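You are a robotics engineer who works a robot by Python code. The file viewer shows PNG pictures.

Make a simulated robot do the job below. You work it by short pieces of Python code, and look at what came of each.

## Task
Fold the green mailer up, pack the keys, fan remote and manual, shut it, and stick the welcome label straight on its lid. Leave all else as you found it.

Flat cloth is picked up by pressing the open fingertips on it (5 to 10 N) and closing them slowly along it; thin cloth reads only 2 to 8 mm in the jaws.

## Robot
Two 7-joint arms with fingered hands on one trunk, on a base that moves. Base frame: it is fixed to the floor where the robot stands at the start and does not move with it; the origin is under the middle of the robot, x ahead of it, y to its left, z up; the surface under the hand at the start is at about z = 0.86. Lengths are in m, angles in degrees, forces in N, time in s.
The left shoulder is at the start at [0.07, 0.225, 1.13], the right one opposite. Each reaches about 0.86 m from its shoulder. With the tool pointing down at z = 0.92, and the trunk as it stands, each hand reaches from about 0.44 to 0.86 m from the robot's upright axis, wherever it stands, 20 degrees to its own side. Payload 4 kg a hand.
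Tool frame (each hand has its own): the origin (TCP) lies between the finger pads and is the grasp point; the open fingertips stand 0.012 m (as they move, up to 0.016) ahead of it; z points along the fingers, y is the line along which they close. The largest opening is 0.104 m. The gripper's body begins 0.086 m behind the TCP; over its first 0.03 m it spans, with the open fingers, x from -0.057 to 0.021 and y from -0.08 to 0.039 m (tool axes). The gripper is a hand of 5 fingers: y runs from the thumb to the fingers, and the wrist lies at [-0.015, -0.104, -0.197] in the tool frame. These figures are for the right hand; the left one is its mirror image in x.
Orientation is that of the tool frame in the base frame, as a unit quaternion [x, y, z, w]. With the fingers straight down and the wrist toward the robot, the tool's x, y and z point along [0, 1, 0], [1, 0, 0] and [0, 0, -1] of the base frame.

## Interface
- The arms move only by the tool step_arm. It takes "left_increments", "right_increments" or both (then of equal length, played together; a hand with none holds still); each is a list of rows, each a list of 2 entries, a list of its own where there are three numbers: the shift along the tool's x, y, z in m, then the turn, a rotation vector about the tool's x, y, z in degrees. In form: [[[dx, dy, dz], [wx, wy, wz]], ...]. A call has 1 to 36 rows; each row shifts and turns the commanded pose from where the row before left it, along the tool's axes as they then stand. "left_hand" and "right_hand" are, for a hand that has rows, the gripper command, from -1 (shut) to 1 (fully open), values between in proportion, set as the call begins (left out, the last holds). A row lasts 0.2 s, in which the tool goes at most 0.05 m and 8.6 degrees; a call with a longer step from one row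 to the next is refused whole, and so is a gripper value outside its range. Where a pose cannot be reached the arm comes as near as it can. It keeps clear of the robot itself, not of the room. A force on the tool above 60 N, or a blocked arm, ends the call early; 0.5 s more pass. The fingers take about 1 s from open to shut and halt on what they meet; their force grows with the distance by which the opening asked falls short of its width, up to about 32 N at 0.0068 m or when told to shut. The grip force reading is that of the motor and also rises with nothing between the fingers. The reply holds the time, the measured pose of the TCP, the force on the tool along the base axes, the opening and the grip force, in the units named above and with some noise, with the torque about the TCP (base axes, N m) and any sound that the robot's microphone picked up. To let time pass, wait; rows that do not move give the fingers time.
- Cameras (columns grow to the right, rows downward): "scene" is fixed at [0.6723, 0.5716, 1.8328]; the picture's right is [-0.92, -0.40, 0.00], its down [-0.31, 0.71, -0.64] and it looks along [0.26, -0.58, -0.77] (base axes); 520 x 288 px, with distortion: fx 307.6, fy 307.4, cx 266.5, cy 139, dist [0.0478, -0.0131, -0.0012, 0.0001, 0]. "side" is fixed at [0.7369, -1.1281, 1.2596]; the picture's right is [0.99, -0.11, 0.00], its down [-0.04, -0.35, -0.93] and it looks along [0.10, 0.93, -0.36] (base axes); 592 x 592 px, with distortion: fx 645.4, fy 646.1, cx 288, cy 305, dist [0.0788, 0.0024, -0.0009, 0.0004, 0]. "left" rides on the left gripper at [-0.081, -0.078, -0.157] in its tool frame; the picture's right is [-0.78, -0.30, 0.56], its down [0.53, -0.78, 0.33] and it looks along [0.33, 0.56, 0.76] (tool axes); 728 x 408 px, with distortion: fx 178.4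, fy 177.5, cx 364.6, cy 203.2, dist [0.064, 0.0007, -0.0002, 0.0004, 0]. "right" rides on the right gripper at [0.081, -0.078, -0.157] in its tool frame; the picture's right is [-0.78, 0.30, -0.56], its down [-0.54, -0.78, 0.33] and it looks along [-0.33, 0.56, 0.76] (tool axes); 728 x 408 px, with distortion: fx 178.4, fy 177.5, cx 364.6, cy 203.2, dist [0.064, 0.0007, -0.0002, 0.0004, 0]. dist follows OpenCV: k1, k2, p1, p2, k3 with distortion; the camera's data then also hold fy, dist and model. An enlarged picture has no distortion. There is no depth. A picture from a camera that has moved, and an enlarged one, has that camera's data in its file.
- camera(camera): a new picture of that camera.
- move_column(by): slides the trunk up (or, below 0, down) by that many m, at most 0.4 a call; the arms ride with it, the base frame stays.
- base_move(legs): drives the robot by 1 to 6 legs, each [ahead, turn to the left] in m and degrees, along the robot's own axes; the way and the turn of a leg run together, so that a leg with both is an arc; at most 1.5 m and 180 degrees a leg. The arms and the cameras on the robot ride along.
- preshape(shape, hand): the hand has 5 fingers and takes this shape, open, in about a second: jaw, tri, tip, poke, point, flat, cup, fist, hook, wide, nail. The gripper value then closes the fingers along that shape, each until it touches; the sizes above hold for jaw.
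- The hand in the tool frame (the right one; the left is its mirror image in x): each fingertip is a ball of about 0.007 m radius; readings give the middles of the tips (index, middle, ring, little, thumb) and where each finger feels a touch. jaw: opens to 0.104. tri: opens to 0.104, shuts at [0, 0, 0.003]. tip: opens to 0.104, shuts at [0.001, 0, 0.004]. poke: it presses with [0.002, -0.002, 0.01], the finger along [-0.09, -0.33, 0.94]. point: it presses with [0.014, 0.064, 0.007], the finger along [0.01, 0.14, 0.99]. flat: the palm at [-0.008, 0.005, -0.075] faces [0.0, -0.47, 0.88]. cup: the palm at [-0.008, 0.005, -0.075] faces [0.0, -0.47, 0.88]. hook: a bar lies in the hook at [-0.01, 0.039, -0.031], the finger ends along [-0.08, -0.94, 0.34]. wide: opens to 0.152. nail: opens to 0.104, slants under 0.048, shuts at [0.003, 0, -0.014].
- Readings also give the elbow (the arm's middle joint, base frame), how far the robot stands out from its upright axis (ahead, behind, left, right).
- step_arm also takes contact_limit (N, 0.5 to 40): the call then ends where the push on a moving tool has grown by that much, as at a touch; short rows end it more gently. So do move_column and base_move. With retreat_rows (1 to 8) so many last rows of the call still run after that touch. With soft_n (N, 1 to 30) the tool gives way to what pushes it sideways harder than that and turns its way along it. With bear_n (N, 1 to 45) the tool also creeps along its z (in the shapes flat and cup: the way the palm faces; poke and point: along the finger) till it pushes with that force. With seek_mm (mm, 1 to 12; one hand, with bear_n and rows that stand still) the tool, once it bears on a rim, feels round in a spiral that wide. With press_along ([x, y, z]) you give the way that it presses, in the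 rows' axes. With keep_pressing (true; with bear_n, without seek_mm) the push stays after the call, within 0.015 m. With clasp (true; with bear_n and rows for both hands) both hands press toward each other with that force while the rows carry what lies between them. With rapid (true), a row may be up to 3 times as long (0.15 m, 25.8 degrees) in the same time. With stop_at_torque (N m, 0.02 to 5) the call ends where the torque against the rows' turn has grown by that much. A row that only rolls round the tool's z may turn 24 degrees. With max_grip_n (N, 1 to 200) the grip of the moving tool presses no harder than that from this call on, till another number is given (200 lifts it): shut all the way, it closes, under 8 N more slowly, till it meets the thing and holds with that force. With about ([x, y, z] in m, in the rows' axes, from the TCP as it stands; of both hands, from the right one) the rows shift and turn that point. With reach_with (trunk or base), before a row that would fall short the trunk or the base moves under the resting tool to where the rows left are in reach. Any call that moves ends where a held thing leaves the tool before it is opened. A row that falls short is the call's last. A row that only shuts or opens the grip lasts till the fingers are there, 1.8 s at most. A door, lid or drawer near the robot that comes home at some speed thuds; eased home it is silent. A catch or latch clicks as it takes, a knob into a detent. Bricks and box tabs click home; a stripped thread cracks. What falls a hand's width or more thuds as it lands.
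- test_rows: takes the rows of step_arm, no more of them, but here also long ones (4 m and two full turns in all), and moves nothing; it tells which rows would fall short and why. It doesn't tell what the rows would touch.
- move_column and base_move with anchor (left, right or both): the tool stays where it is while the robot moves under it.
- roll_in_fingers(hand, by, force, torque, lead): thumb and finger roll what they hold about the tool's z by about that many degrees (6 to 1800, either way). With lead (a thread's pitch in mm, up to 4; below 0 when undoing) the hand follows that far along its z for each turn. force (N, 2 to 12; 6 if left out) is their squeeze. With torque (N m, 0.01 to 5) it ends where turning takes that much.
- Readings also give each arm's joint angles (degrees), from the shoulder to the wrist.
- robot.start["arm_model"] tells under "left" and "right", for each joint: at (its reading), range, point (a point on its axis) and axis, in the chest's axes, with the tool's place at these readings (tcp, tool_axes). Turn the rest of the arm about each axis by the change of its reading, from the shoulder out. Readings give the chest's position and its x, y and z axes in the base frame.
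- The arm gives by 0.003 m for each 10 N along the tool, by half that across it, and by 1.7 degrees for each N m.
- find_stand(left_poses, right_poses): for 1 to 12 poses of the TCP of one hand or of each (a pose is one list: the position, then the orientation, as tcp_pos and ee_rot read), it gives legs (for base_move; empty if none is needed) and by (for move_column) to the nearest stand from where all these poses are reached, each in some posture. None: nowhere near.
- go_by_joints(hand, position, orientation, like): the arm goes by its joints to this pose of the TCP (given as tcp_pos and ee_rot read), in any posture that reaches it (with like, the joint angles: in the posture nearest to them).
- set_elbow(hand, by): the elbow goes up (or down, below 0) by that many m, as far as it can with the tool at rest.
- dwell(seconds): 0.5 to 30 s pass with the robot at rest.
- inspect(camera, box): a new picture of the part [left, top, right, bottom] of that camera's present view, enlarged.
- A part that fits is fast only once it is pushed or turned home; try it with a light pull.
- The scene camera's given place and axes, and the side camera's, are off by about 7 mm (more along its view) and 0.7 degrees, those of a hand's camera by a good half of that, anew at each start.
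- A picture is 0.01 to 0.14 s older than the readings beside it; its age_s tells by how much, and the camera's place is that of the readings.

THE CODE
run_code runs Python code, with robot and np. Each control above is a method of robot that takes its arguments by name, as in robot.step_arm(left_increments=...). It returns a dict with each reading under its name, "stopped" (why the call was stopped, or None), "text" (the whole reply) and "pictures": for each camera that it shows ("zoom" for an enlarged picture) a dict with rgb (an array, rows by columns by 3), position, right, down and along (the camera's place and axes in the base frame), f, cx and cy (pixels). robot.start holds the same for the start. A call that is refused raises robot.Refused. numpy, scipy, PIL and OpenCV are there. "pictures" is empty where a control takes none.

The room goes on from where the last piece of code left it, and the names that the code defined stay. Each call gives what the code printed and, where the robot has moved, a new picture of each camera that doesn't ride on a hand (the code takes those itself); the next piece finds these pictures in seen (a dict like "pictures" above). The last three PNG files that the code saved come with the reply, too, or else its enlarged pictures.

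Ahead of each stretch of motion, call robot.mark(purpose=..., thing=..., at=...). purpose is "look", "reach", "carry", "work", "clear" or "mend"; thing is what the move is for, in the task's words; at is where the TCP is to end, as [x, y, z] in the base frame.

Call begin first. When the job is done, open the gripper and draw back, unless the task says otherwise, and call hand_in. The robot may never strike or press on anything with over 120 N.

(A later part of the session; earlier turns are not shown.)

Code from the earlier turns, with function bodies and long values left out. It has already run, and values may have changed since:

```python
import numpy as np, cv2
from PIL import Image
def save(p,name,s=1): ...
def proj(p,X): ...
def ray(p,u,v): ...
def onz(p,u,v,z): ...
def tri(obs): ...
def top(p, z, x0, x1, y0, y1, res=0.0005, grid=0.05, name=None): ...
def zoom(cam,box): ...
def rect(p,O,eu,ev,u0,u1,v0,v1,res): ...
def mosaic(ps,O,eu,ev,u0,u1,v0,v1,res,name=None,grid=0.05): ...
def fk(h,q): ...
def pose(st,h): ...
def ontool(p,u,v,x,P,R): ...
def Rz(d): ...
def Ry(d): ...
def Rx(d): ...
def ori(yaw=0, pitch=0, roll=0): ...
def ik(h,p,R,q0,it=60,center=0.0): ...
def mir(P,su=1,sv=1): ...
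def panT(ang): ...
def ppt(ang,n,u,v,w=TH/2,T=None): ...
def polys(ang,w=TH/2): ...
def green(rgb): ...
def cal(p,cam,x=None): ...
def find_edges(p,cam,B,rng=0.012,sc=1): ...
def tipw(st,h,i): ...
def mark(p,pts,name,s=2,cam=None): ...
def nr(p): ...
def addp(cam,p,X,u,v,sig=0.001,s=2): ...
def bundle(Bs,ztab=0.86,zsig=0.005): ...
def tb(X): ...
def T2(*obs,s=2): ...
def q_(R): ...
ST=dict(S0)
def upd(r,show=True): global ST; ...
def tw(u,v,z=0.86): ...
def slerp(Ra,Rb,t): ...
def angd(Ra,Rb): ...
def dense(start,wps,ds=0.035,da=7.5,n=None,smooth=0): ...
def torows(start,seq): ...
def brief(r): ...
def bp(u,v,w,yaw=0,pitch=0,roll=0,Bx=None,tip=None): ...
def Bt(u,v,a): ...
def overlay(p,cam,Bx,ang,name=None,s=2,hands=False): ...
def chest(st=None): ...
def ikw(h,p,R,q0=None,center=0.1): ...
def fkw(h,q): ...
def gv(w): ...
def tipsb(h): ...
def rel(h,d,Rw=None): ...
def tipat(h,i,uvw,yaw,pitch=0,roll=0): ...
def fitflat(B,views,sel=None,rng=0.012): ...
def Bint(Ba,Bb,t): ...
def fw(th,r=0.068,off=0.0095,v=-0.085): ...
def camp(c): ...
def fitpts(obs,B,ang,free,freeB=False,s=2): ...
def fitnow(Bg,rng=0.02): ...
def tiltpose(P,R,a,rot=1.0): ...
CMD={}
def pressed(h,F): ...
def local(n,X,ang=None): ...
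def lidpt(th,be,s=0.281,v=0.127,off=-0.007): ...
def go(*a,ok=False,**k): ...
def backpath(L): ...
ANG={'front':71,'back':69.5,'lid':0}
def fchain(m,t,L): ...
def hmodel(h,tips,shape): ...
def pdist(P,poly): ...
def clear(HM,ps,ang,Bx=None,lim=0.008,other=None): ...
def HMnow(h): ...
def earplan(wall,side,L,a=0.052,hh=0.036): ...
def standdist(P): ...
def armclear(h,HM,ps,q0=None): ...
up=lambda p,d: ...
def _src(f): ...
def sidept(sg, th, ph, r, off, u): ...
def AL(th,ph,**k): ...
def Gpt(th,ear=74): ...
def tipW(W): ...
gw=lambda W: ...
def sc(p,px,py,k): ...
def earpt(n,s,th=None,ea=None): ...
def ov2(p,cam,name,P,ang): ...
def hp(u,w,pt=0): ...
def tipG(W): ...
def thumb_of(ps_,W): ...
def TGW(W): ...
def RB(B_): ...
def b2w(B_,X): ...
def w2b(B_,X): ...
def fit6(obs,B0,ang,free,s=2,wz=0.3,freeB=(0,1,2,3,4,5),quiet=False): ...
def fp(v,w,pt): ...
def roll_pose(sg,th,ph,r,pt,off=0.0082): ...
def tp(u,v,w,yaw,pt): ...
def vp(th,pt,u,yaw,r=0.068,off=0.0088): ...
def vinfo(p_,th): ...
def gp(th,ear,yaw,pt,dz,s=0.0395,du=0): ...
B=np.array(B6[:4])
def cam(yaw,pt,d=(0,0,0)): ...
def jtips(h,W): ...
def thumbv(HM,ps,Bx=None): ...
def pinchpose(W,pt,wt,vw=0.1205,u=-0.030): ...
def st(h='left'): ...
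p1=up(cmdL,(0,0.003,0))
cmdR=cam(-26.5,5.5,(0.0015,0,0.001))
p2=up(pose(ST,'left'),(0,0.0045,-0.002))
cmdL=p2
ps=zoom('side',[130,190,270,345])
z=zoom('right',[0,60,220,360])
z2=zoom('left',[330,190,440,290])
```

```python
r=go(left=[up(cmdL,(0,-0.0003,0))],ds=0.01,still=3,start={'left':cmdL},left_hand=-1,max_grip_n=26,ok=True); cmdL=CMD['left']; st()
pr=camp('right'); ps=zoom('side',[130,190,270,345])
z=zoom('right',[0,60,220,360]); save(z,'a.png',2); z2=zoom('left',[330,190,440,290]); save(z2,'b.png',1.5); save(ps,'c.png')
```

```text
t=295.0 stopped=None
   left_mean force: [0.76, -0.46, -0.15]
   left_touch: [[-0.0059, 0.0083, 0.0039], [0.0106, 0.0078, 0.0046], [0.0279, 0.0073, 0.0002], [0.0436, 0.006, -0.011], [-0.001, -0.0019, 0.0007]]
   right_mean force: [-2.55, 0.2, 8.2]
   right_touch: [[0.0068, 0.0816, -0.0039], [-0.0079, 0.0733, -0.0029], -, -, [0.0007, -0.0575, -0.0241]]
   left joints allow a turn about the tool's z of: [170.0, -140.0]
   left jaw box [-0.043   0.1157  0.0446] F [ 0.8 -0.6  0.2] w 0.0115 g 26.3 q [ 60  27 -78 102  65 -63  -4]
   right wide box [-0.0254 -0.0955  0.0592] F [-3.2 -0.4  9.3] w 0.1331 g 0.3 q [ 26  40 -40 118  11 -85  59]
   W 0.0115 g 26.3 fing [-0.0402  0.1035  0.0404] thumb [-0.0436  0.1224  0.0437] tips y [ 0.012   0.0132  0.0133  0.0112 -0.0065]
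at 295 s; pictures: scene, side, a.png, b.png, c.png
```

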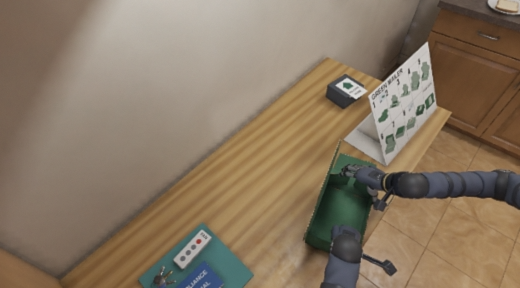

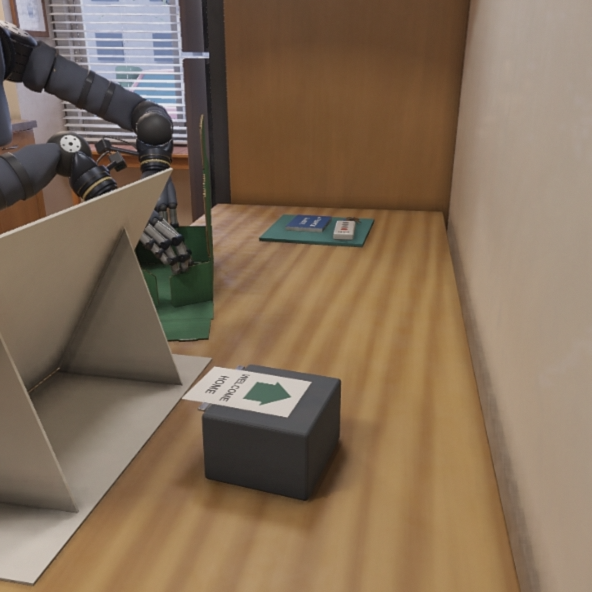

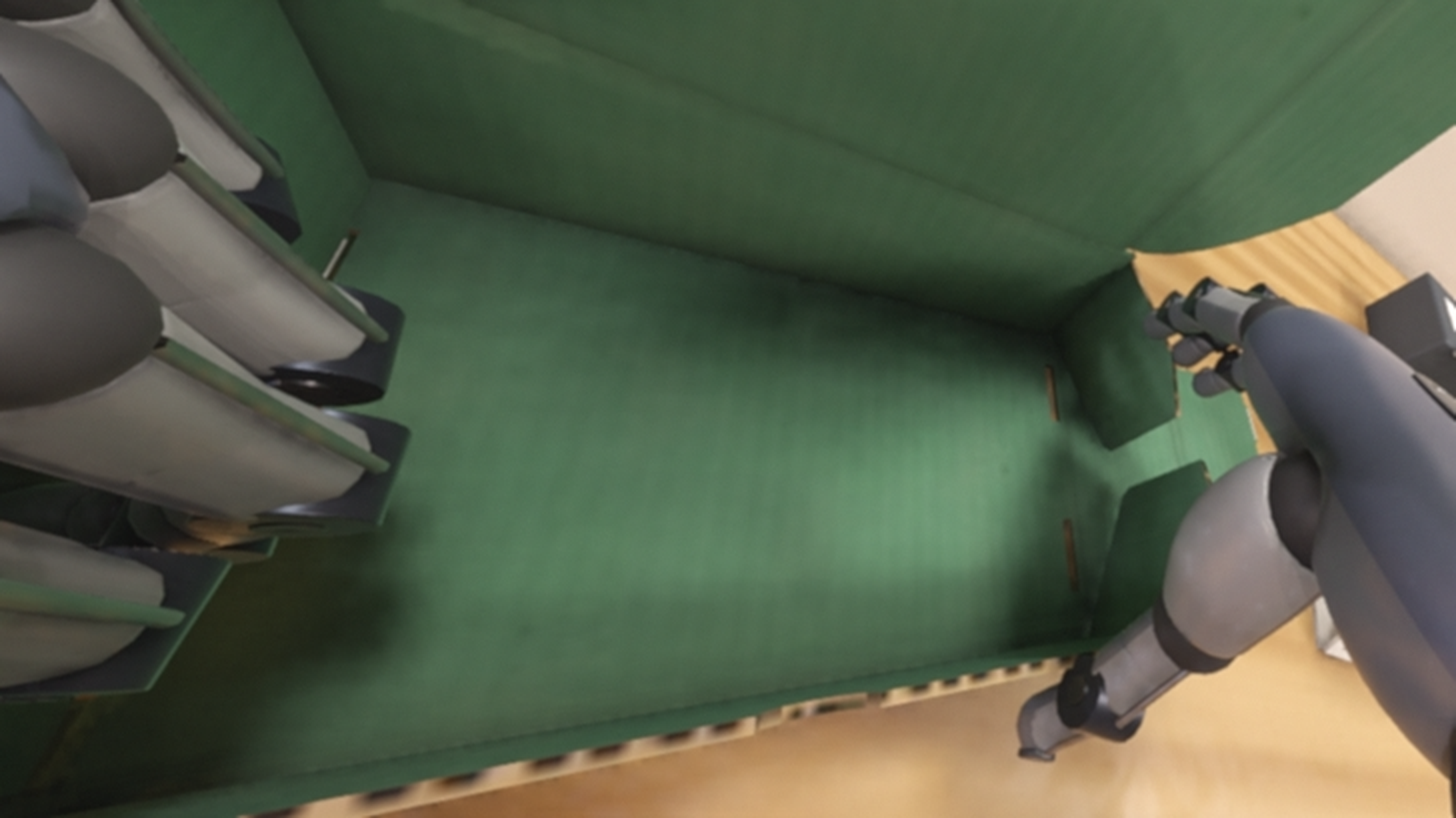

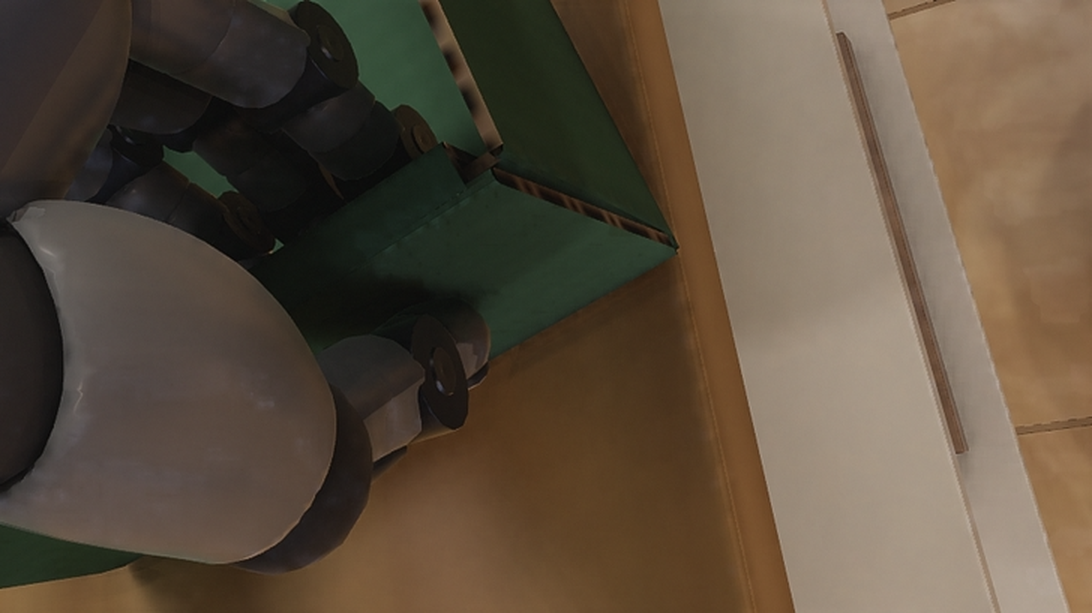

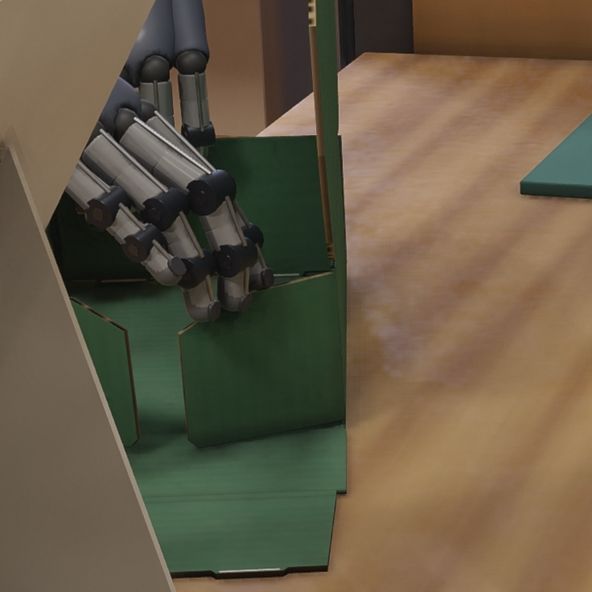

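```python
z=zoom('right',[55,95,135,175]); save(z,'a.png',1.5); z2=zoom('side',[140,238,215,275]); save(z2,'b.png',1.5); z3=zoom('left',[365,210,425,250]); save(z3,'c.png',1.5)
print(r['text'])
```

```text
time_s: 295.0
left_tcp_pos: [0.6009, 0.1706, 0.9046]
left_ee_rot: [0.998, -0.001, -0.002, -0.055]
left_wrist_force: [0.8, -0.6, 0.2]
left_mean force: [0.76, -0.46, -0.15]
left_moment: [-0.04, 0.05, -0.08]
left_gripper_width: 0.0115
left_grasp_force: 26.3
left_shape: jaw
left_fingertips: [[-0.0059, 0.012, 0.003], [0.0114, 0.0132, 0.0026], [0.0281, 0.0133, 0.0006], [0.0426, 0.0112, -0.0126], [-0.0006, -0.0065, 0.0016]]
left_touch: [[-0.0059, 0.0083, 0.0039], [0.0106, 0.0078, 0.0046], [0.0279, 0.0073, 0.0002], [0.0436, 0.006, -0.011], [-0.001, -0.0019, 0.0007]]
left_joint angles: [59.5, 26.8, -77.8, 102.2, 65.3, -62.6, -3.8]
left_elbow: [0.5828, 0.5609, 1.1067]
right_tcp_pos: [0.6172, -0.0407, 0.9192]
right_ee_rot: [0.854, 0.517, 0.029, 0.047]
right_wrist_force: [-3.2, -0.4, 9.3]
right_mean force: [-2.55, 0.2, 8.2]
right_moment: [-0.26, -0.62, 0.04]
right_gripper_width: 0.1331
right_grasp_force: 0.3
right_shape: wide
right_fingertips: [[0.0063, 0.0763, -0.0073], [-0.012, 0.0746, -0.0053], [-0.0273, 0.0687, -0.0051], [-0.0428, 0.0658, -0.0242], [-0.0005, -0.0743, -0.0072]]
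right_touch: [[0.0068, 0.0816, -0.0039], [-0.0079, 0.0733, -0.0029], -, -, [0.0007, -0.0575, -0.0241]]
right_joint angles: [25.6, 40.2, -40.4, 118.5, 11.2, -85.0, 59.3]
right_elbow: [0.2487, -0.1623, 1.0285]
left joints allow a turn about the tool's z of: [170.0, -140.0]
trunk travel left (down, up): [-0.75, 0.19]
robot x, y, heading: [0.1673, 0.3019, -15.0]
stands out: [0.607, 0.27, 0.423, 0.506]
chest position: [0.1665, 0.3037, 1.2545]
chest axes: [[0.9659, -0.2591, 0.0011], [0.2591, 0.9659, -0.0002], [-0.0011, 0.0005, 1.0]]
at 295 s; pictures: a.png, b.png, c.png
```

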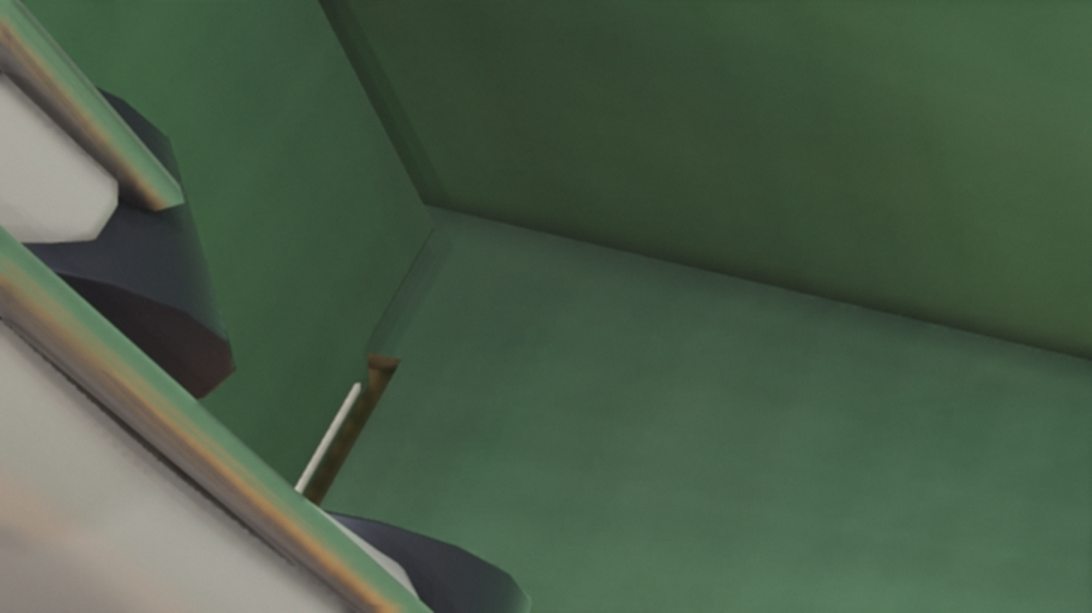

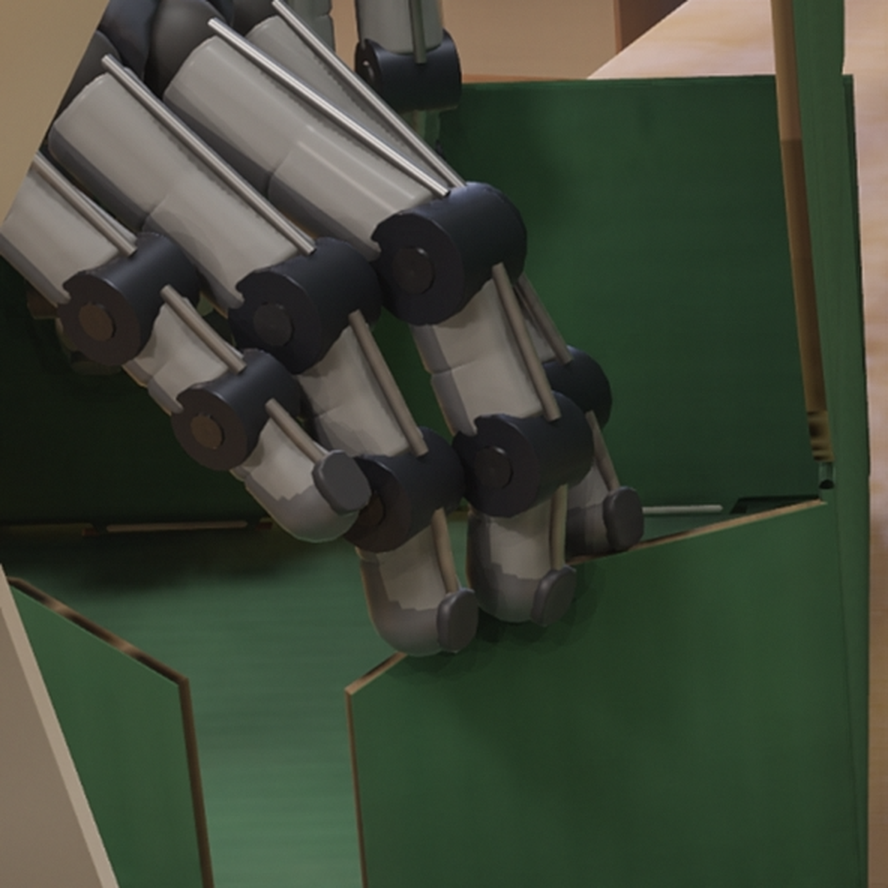

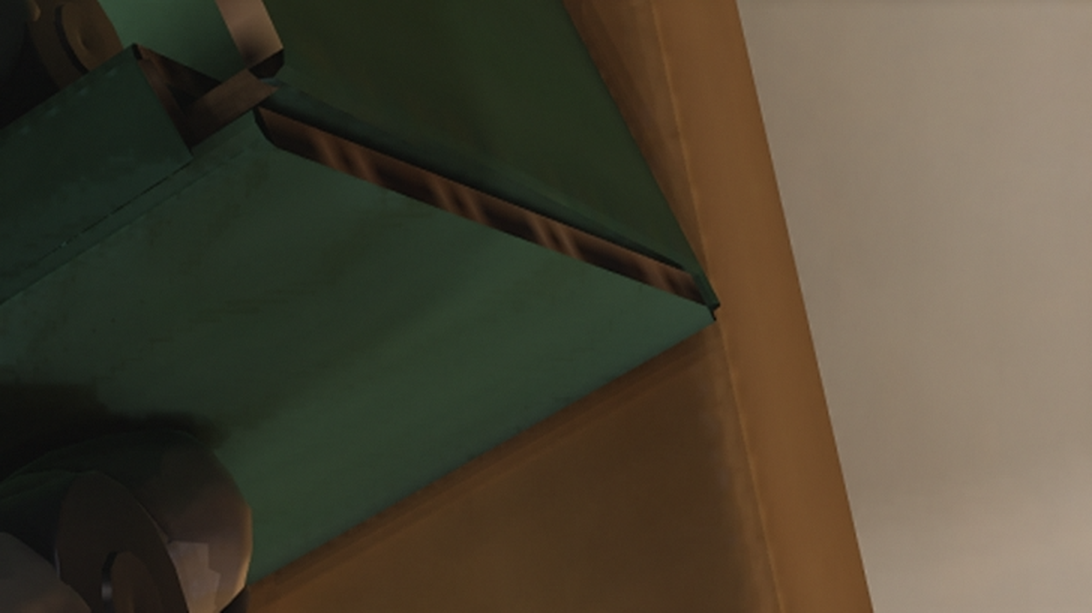

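```python
Pm,Rm=pose(ST,'left'); C0=w2b(B,Pm+Rm@np.array([0,0.003,0.003])); print(C0)
TC=np.array([0,0.003,0.003])
pathL=[bp(C0[0],C0[1],C0[2]-dz,-90,pt,tip=TC) for dz,pt in [(0.004,-8),(0.008,-11)]]
robot.mark(purpose='work',thing='mailer left tabs',at=pathL[-1][0].tolist())
r=go(left=pathL,ds=0.002,da=1.5,still=2,start={'left':cmdL},max_grip_n=32,left_hand=-1,ok=True); cmdL=pathL[-1]; st()
z=zoom('right',[55,95,135,175]); save(z,'a.png',1.5); z2=zoom('side',[140,238,215,275]); save(z2,'b.png',1); z3=zoom('left',[345,200,425,260]); save(z3,'c.png',1.5)
```

```text
[-0.043   0.1131  0.0413]
t=296.9 stopped=None
   left_mean force: [2.18, 0.06, 17.63]
   left_touch: [[-0.0028, 0.0077, 0.0038], [0.0115, 0.0072, 0.004], [0.0275, 0.0062, 0.0005], [0.0432, 0.0044, -0.0112], [-0.0002, -0.004, -0.0003]]
   right_mean force: [-1.19, 0.29, 7.33]
   right_touch: [[0.0074, 0.0818, -0.0042], [-0.0075, 0.0723, -0.0031], -, -, -]
   left joints allow a turn about the tool's z of: [160.0, -90.0]
   left jaw box [-0.0439  0.1156  0.0454] F [ 1.3 -0.8 17.2] w 0.0092 g 32.4 q [ 61  24 -79 100  65 -66  -3]
   right wide box [-0.0266 -0.0949  0.0591] F [-1.6  0.3  6.8] w 0.1331 g 1.2 q [ 26  40 -40 118  11 -85  59]
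   W 0.0092 g 32.4 fing [-0.0398  0.1053  0.0402] thumb [-0.0436  0.1238  0.0455] tips y [ 0.011   0.0111  0.0109  0.009  -0.0081]
at 297 s; pictures: scene, side, a.png, b.png, c.png
```

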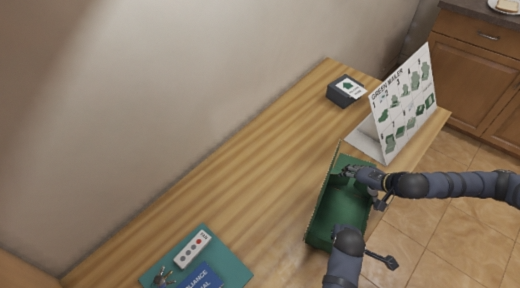

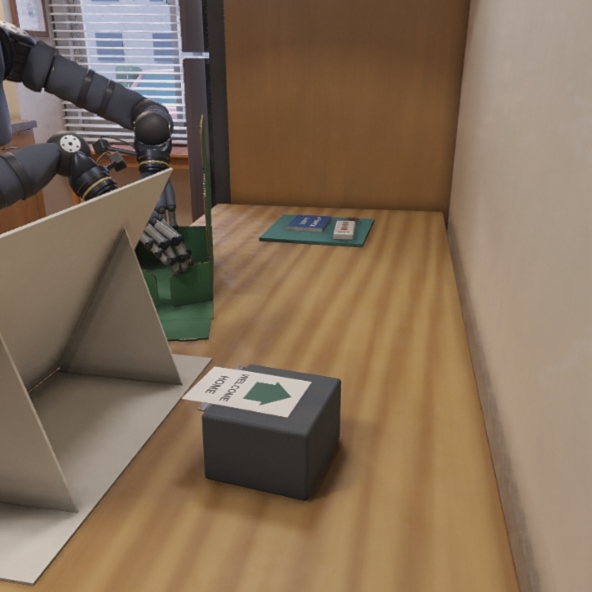

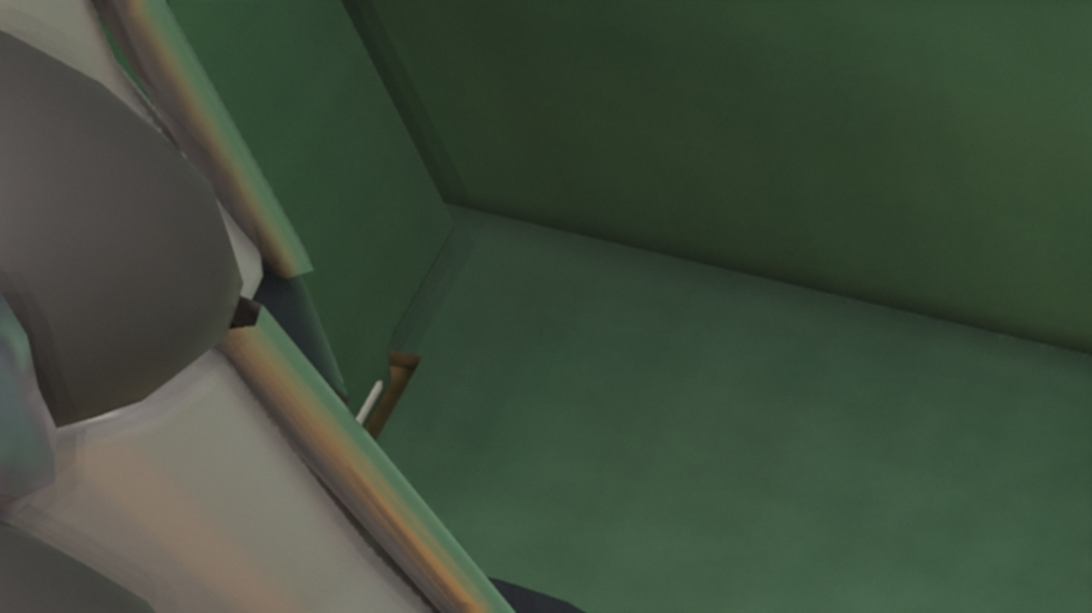

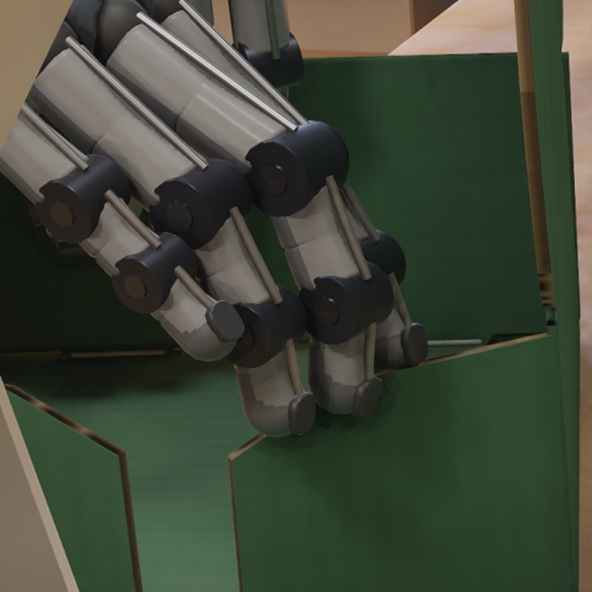

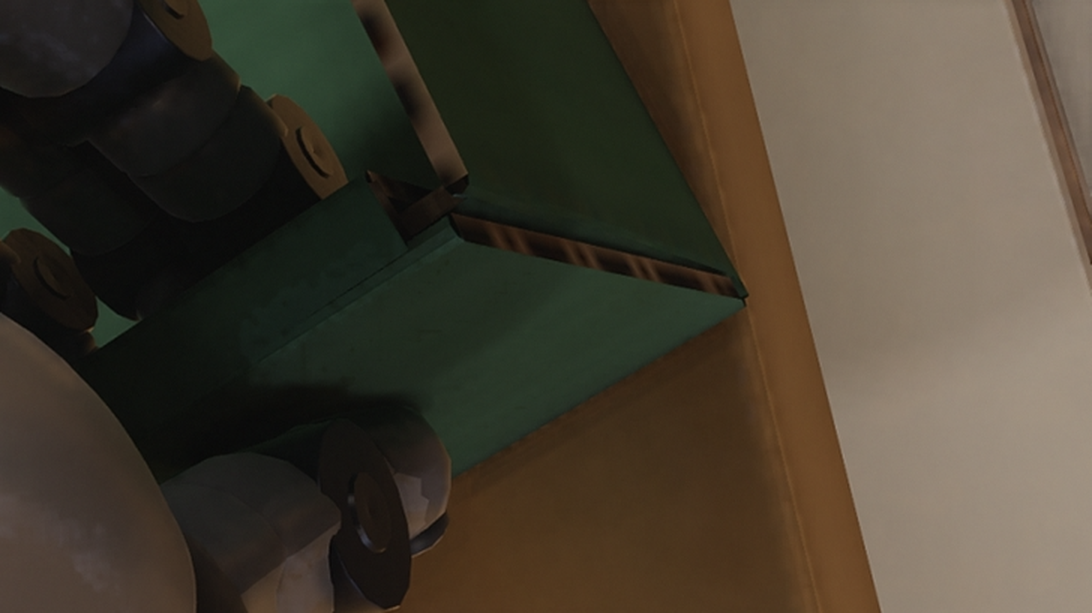

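```python
zr=zoom('right',[76,112,108,144]); zs=zoom('side',[140,250,215,275])
print(zr['rgb'].shape,zs['rgb'].shape, zr['f'], zs['f'])
im=np.asarray(zr['rgb']).astype(float); im=np.clip(im*1.8,0,255).astype(np.uint8); Image.fromarray(im).resize((1456,int(1456*im.shape[0]/im.shape[1])),Image.LANCZOS).save('a.png')
zs=zoom('side',[140,245,200,305])
im=np.asarray(zs['rgb']).astype(float); im=np.clip(255*(im/255)**0.6,0,255).astype(np.uint8); Image.fromarray(im).resize((1184,1184),Image.LANCZOS).save('b.png')
print(w2b(B,zr['position']),w2b(B,zs['position']))
```

```text
(409, 728, 3) (592, 592, 3) 2475.5 5126.5
[-0.0731  0.02    0.2065] [ 0.1011 -1.1821  0.3996]
at 297 s; pictures: a.png, b.png
```

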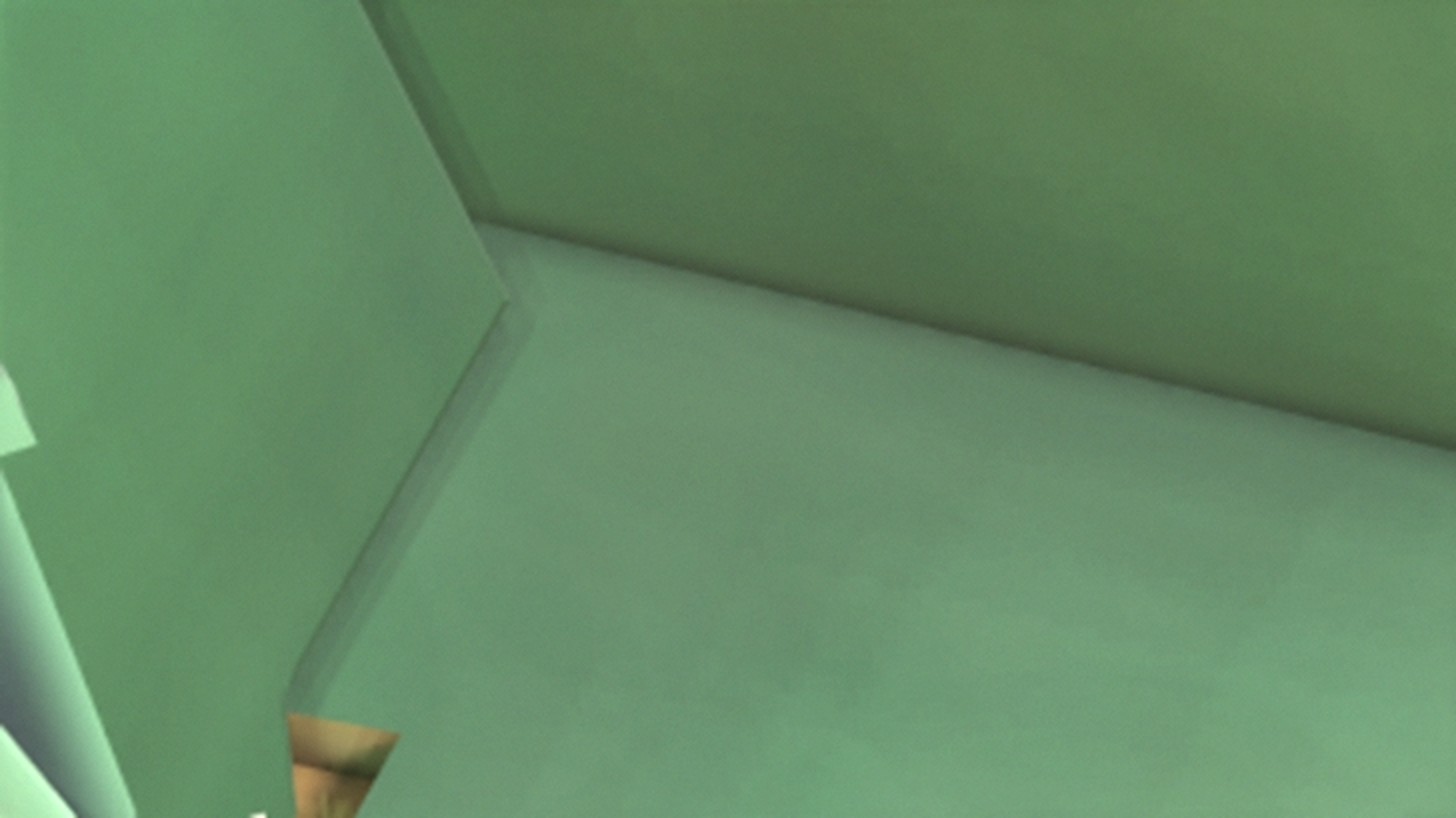

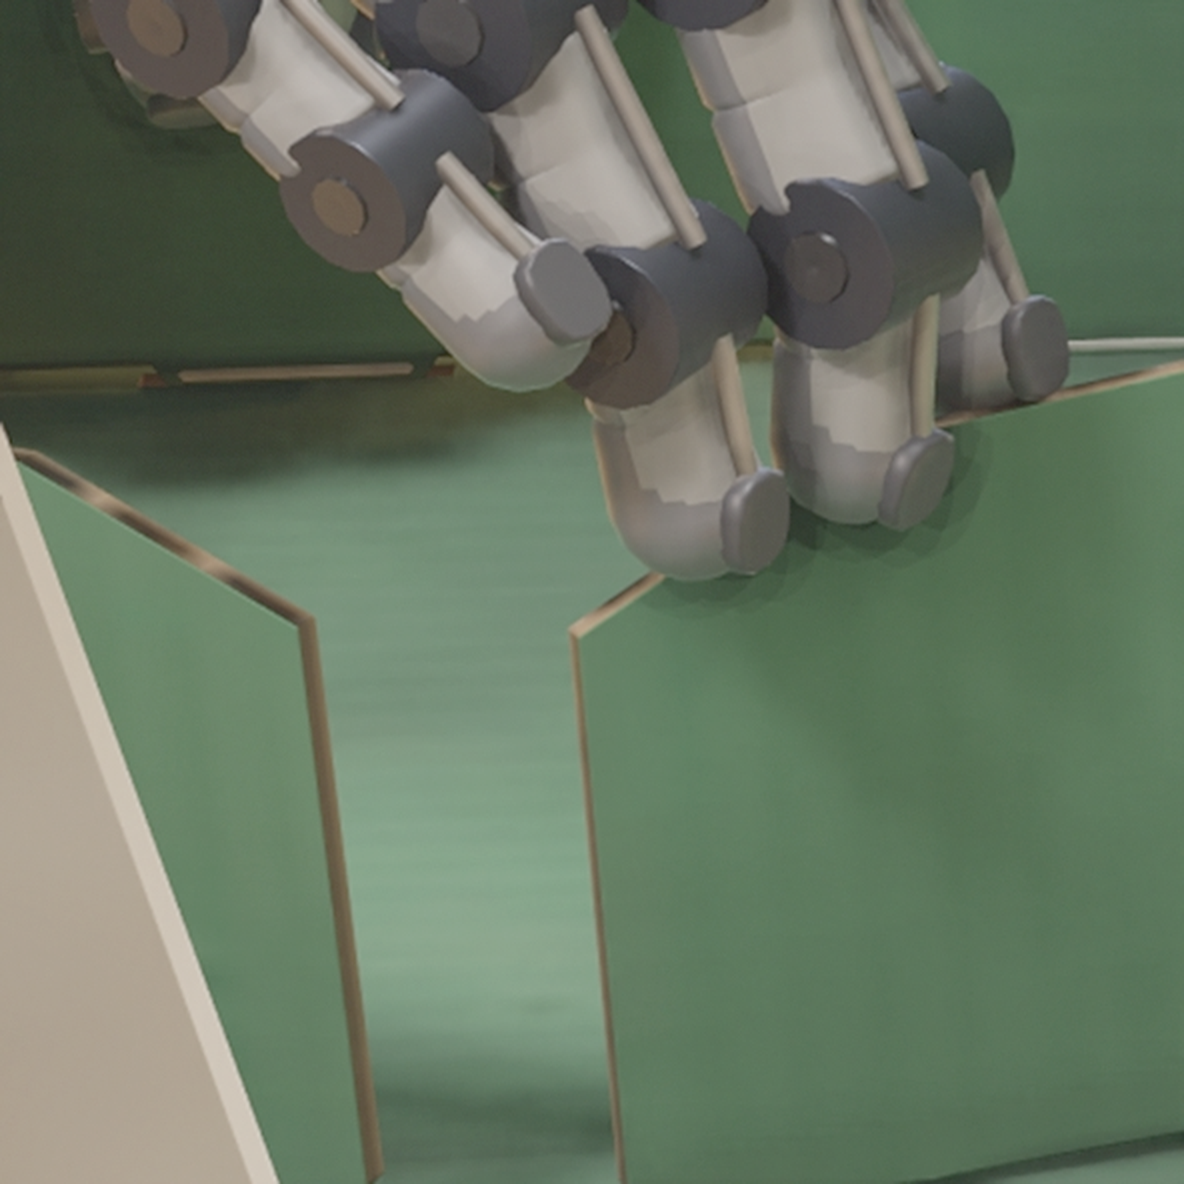

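```python
def bz(p,x,y,w,s=2): return w2b(B,onz(p,x/s-.5,y/s-.5,0.86+w))
print('slot inner corner',bz(zr,399,735,0.003),'slot vis outer',bz(zr,288,713,0.003),'slot inner 2',bz(zr,355,818,0.003))
for g in (0.001,0.002,0.003): print(g,'wall edge',bz(zr,508,300,0.003+g),bz(zr,293,680,0.003+g))
print('back wall foot',bz(zr,480,222,0.003),bz(zr,1400,436,0.003))
print('slot depth edge',bz(zr,375,778,0.0),bz(zr,293,765,0.0))
# empty right slots for width
zq=zoom('right',[335,185,365,280]); im=np.asarray(zq['rgb']).astype(float); im=np.clip(255*(im/255)**0.7,0,255).astype(np.uint8); Image.fromarray(im).resize((1456,818),Image.LANCZOS).save('a.png')
zr2=zoom('right',[62,128,94,160]); im=np.asarray(zr2['rgb']).astype(float); im=np.clip(255*(im/255)**0.7,0,255).astype(np.uint8); Image.fromarray(im).resize((1456,818),Image.LANCZOS).save('b.png')
z3=zoom('left',[372,212,402,232]); im=np.asarray(z3['rgb']).astype(float); im=np.clip(255*(im/255)**0.5,0,255).astype(np.uint8); Image.fromarray(im).resize((1456,818),Image.LANCZOS).save('c.png')
```

```text
slot inner corner [0.0577 0.1062 0.003 ] slot vis outer [0.0577 0.1082 0.003 ] slot inner 2 [0.0546 0.1061 0.003 ]
0.001 wall edge [0.0732 0.1081 0.004 ] [0.0582 0.108  0.004 ]
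0.002 wall edge [0.0725 0.1077 0.005 ] [0.0576 0.1075 0.005 ]
0.003 wall edge [0.0717 0.1072 0.006 ] [0.0569 0.1071 0.006 ]
back wall foot [0.0765 0.1098 0.003 ] [0.0766 0.0912 0.003 ]
slot depth edge [0.058  0.1075 0.    ] [0.0579 0.1089 0.    ]
at 297 s; pictures: a.png, b.png, c.png
```

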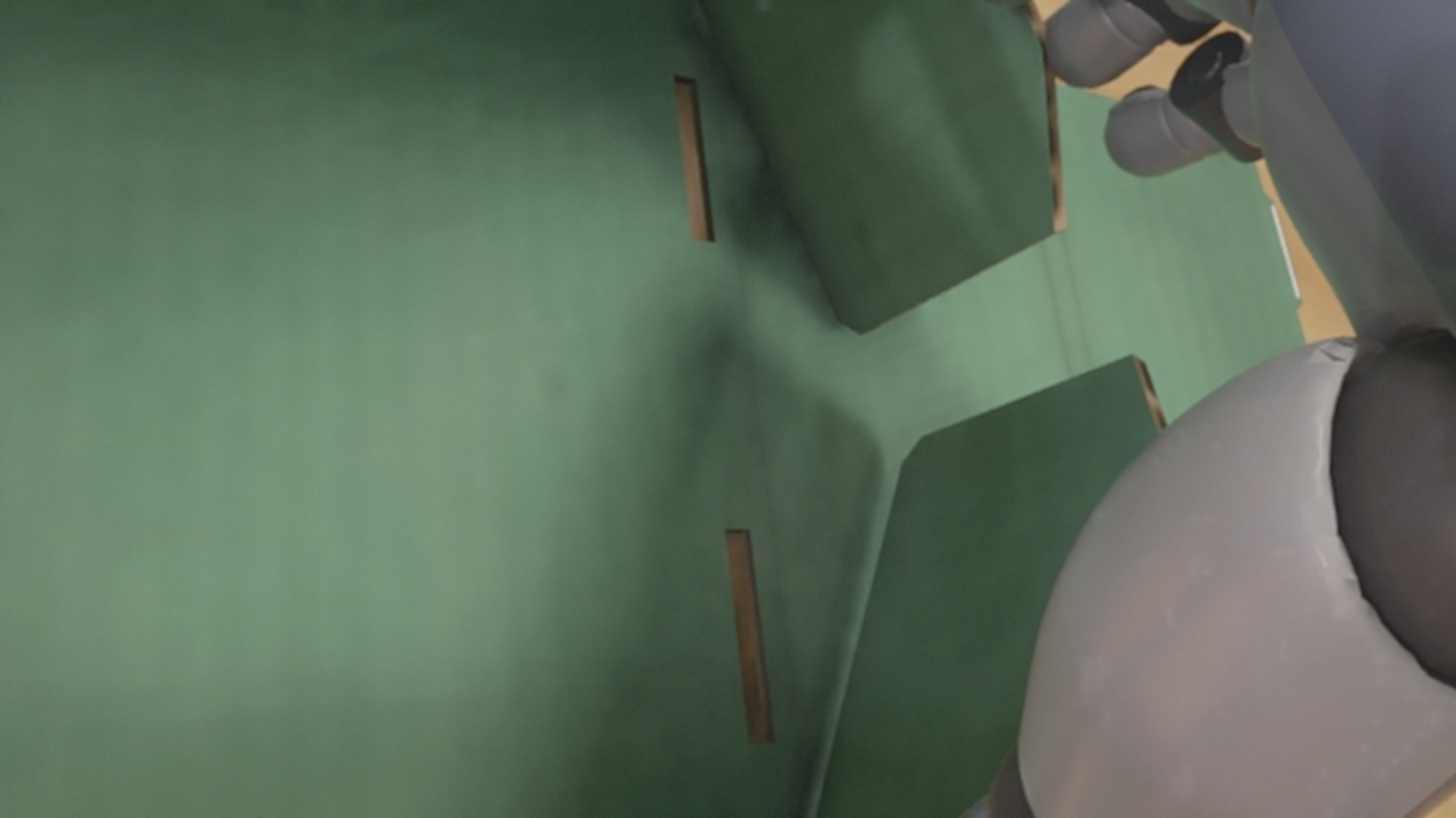

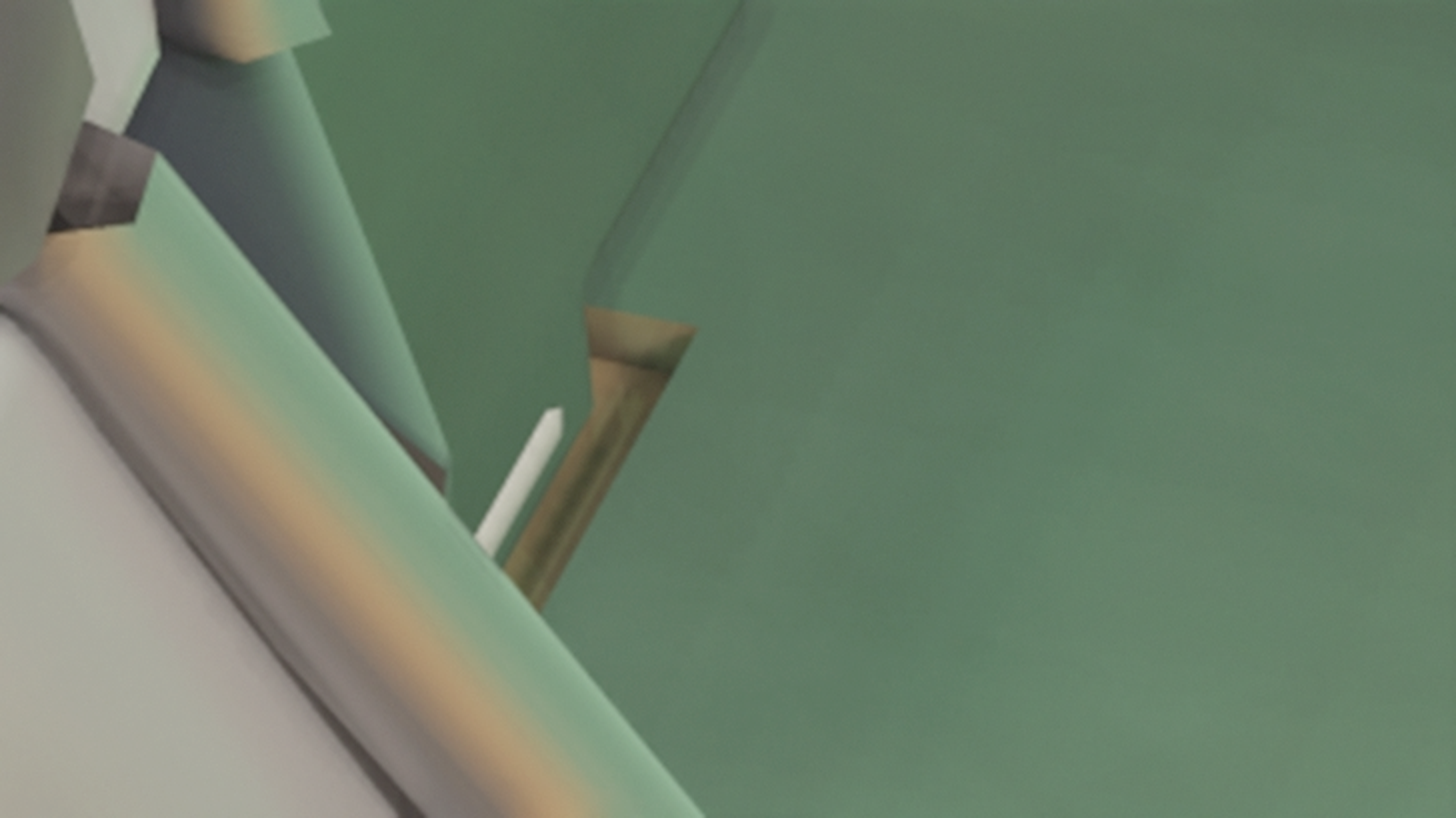

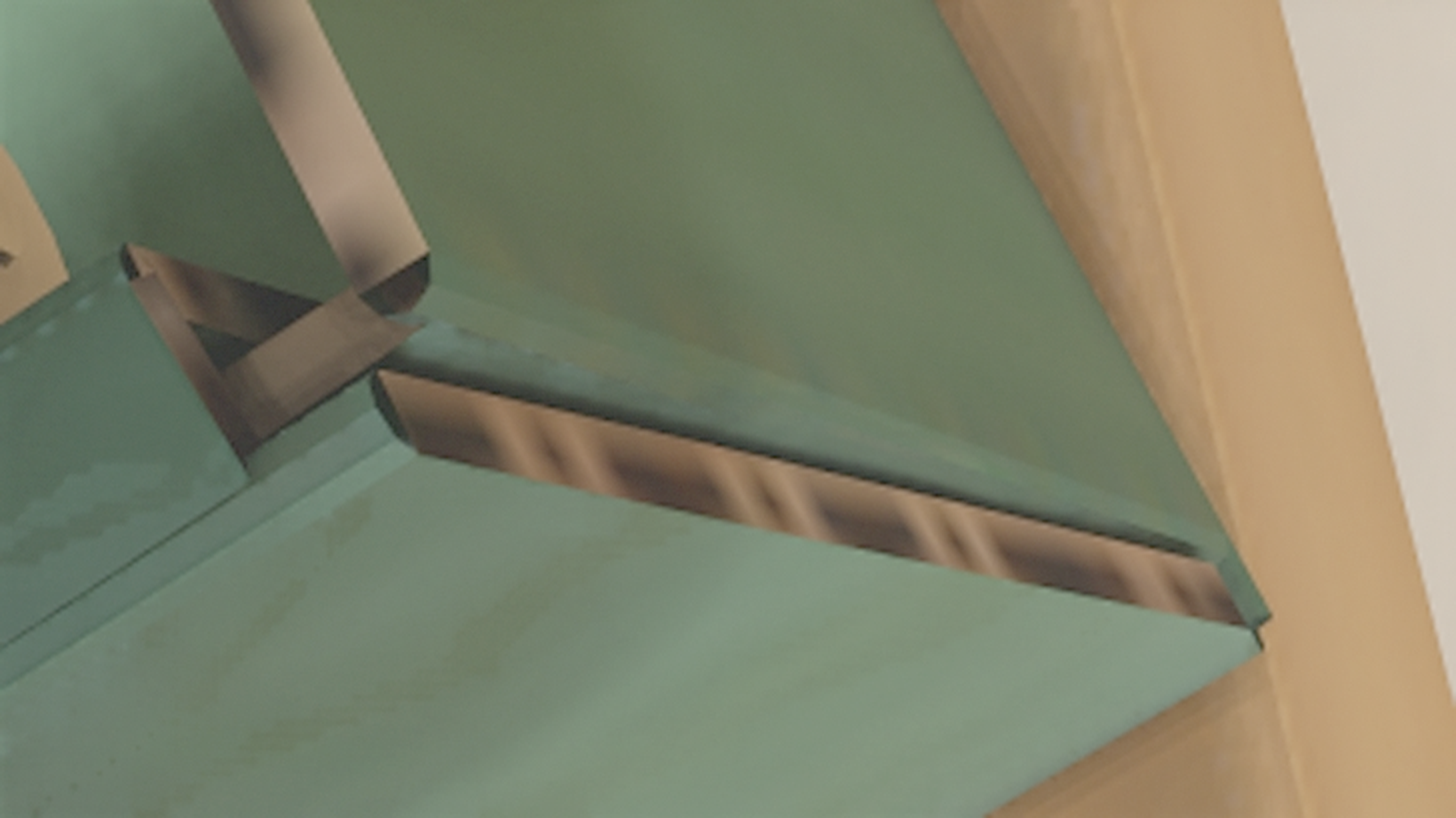

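```python
Z2=[[[0,0,0],[0,0,0]]]*3
r=robot.step_arm(left_increments=Z2,left_hand=-1,max_grip_n=17); upd(r,False); brief(r); st()
def gam(p,name,g=0.7,w=1092):
    im=np.asarray(p['rgb']).astype(float); im=np.clip(255*(im/255)**g,0,255).astype(np.uint8); Image.fromarray(im).resize((w,int(w*im.shape[0]/im.shape[1])),Image.LANCZOS).save(name)
def tabs():
    global zr2,zs,z3
    zr2=zoom('right',[62,128,94,160]); gam(zr2,'a.png',w=900); zs=zoom('side',[140,245,200,305]); gam(zs,'b.png',0.6,900); z3=zoom('left',[372,212,402,232]); gam(z3,'c.png',0.5,900)
tabs()
```

```text
t=298.0 stopped=None
   left_mean force: [2.67, -0.92, 17.09]
   left_touch: [[-0.0052, 0.0076, 0.0039], [0.0112, 0.0075, 0.004], [0.0267, 0.0057, -0.0003], [0.0433, 0.0036, -0.0106], [-0.001, -0.0029, -0.0001]]
   right_mean force: [-1.16, 0.38, 7.36]
   right_touch: [[0.007, 0.0818, -0.0035], [-0.0079, 0.0722, -0.0035], -, -, -]
   left joints allow a turn about the tool's z of: [160.0, -90.0]
   left jaw box [-0.0434  0.1153  0.0449] F [ 1.7 -1.  16.8] w 0.0104 g 18.1 q [ 61  24 -79 100  65 -66  -3]
   right wide box [-0.0265 -0.0952  0.0591] F [-1.2  1.4  6.7] w 0.1331 g 0.6 q [ 26  40 -40 118  11 -85  59]
   W 0.0104 g 18.1 fing [-0.0399  0.1047  0.0399] thumb [-0.0442  0.1226  0.0455] tips y [ 0.0116  0.0111  0.0109  0.009  -0.0073]
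at 299 s; pictures: scene, side, a.png, b.png, c.png
```

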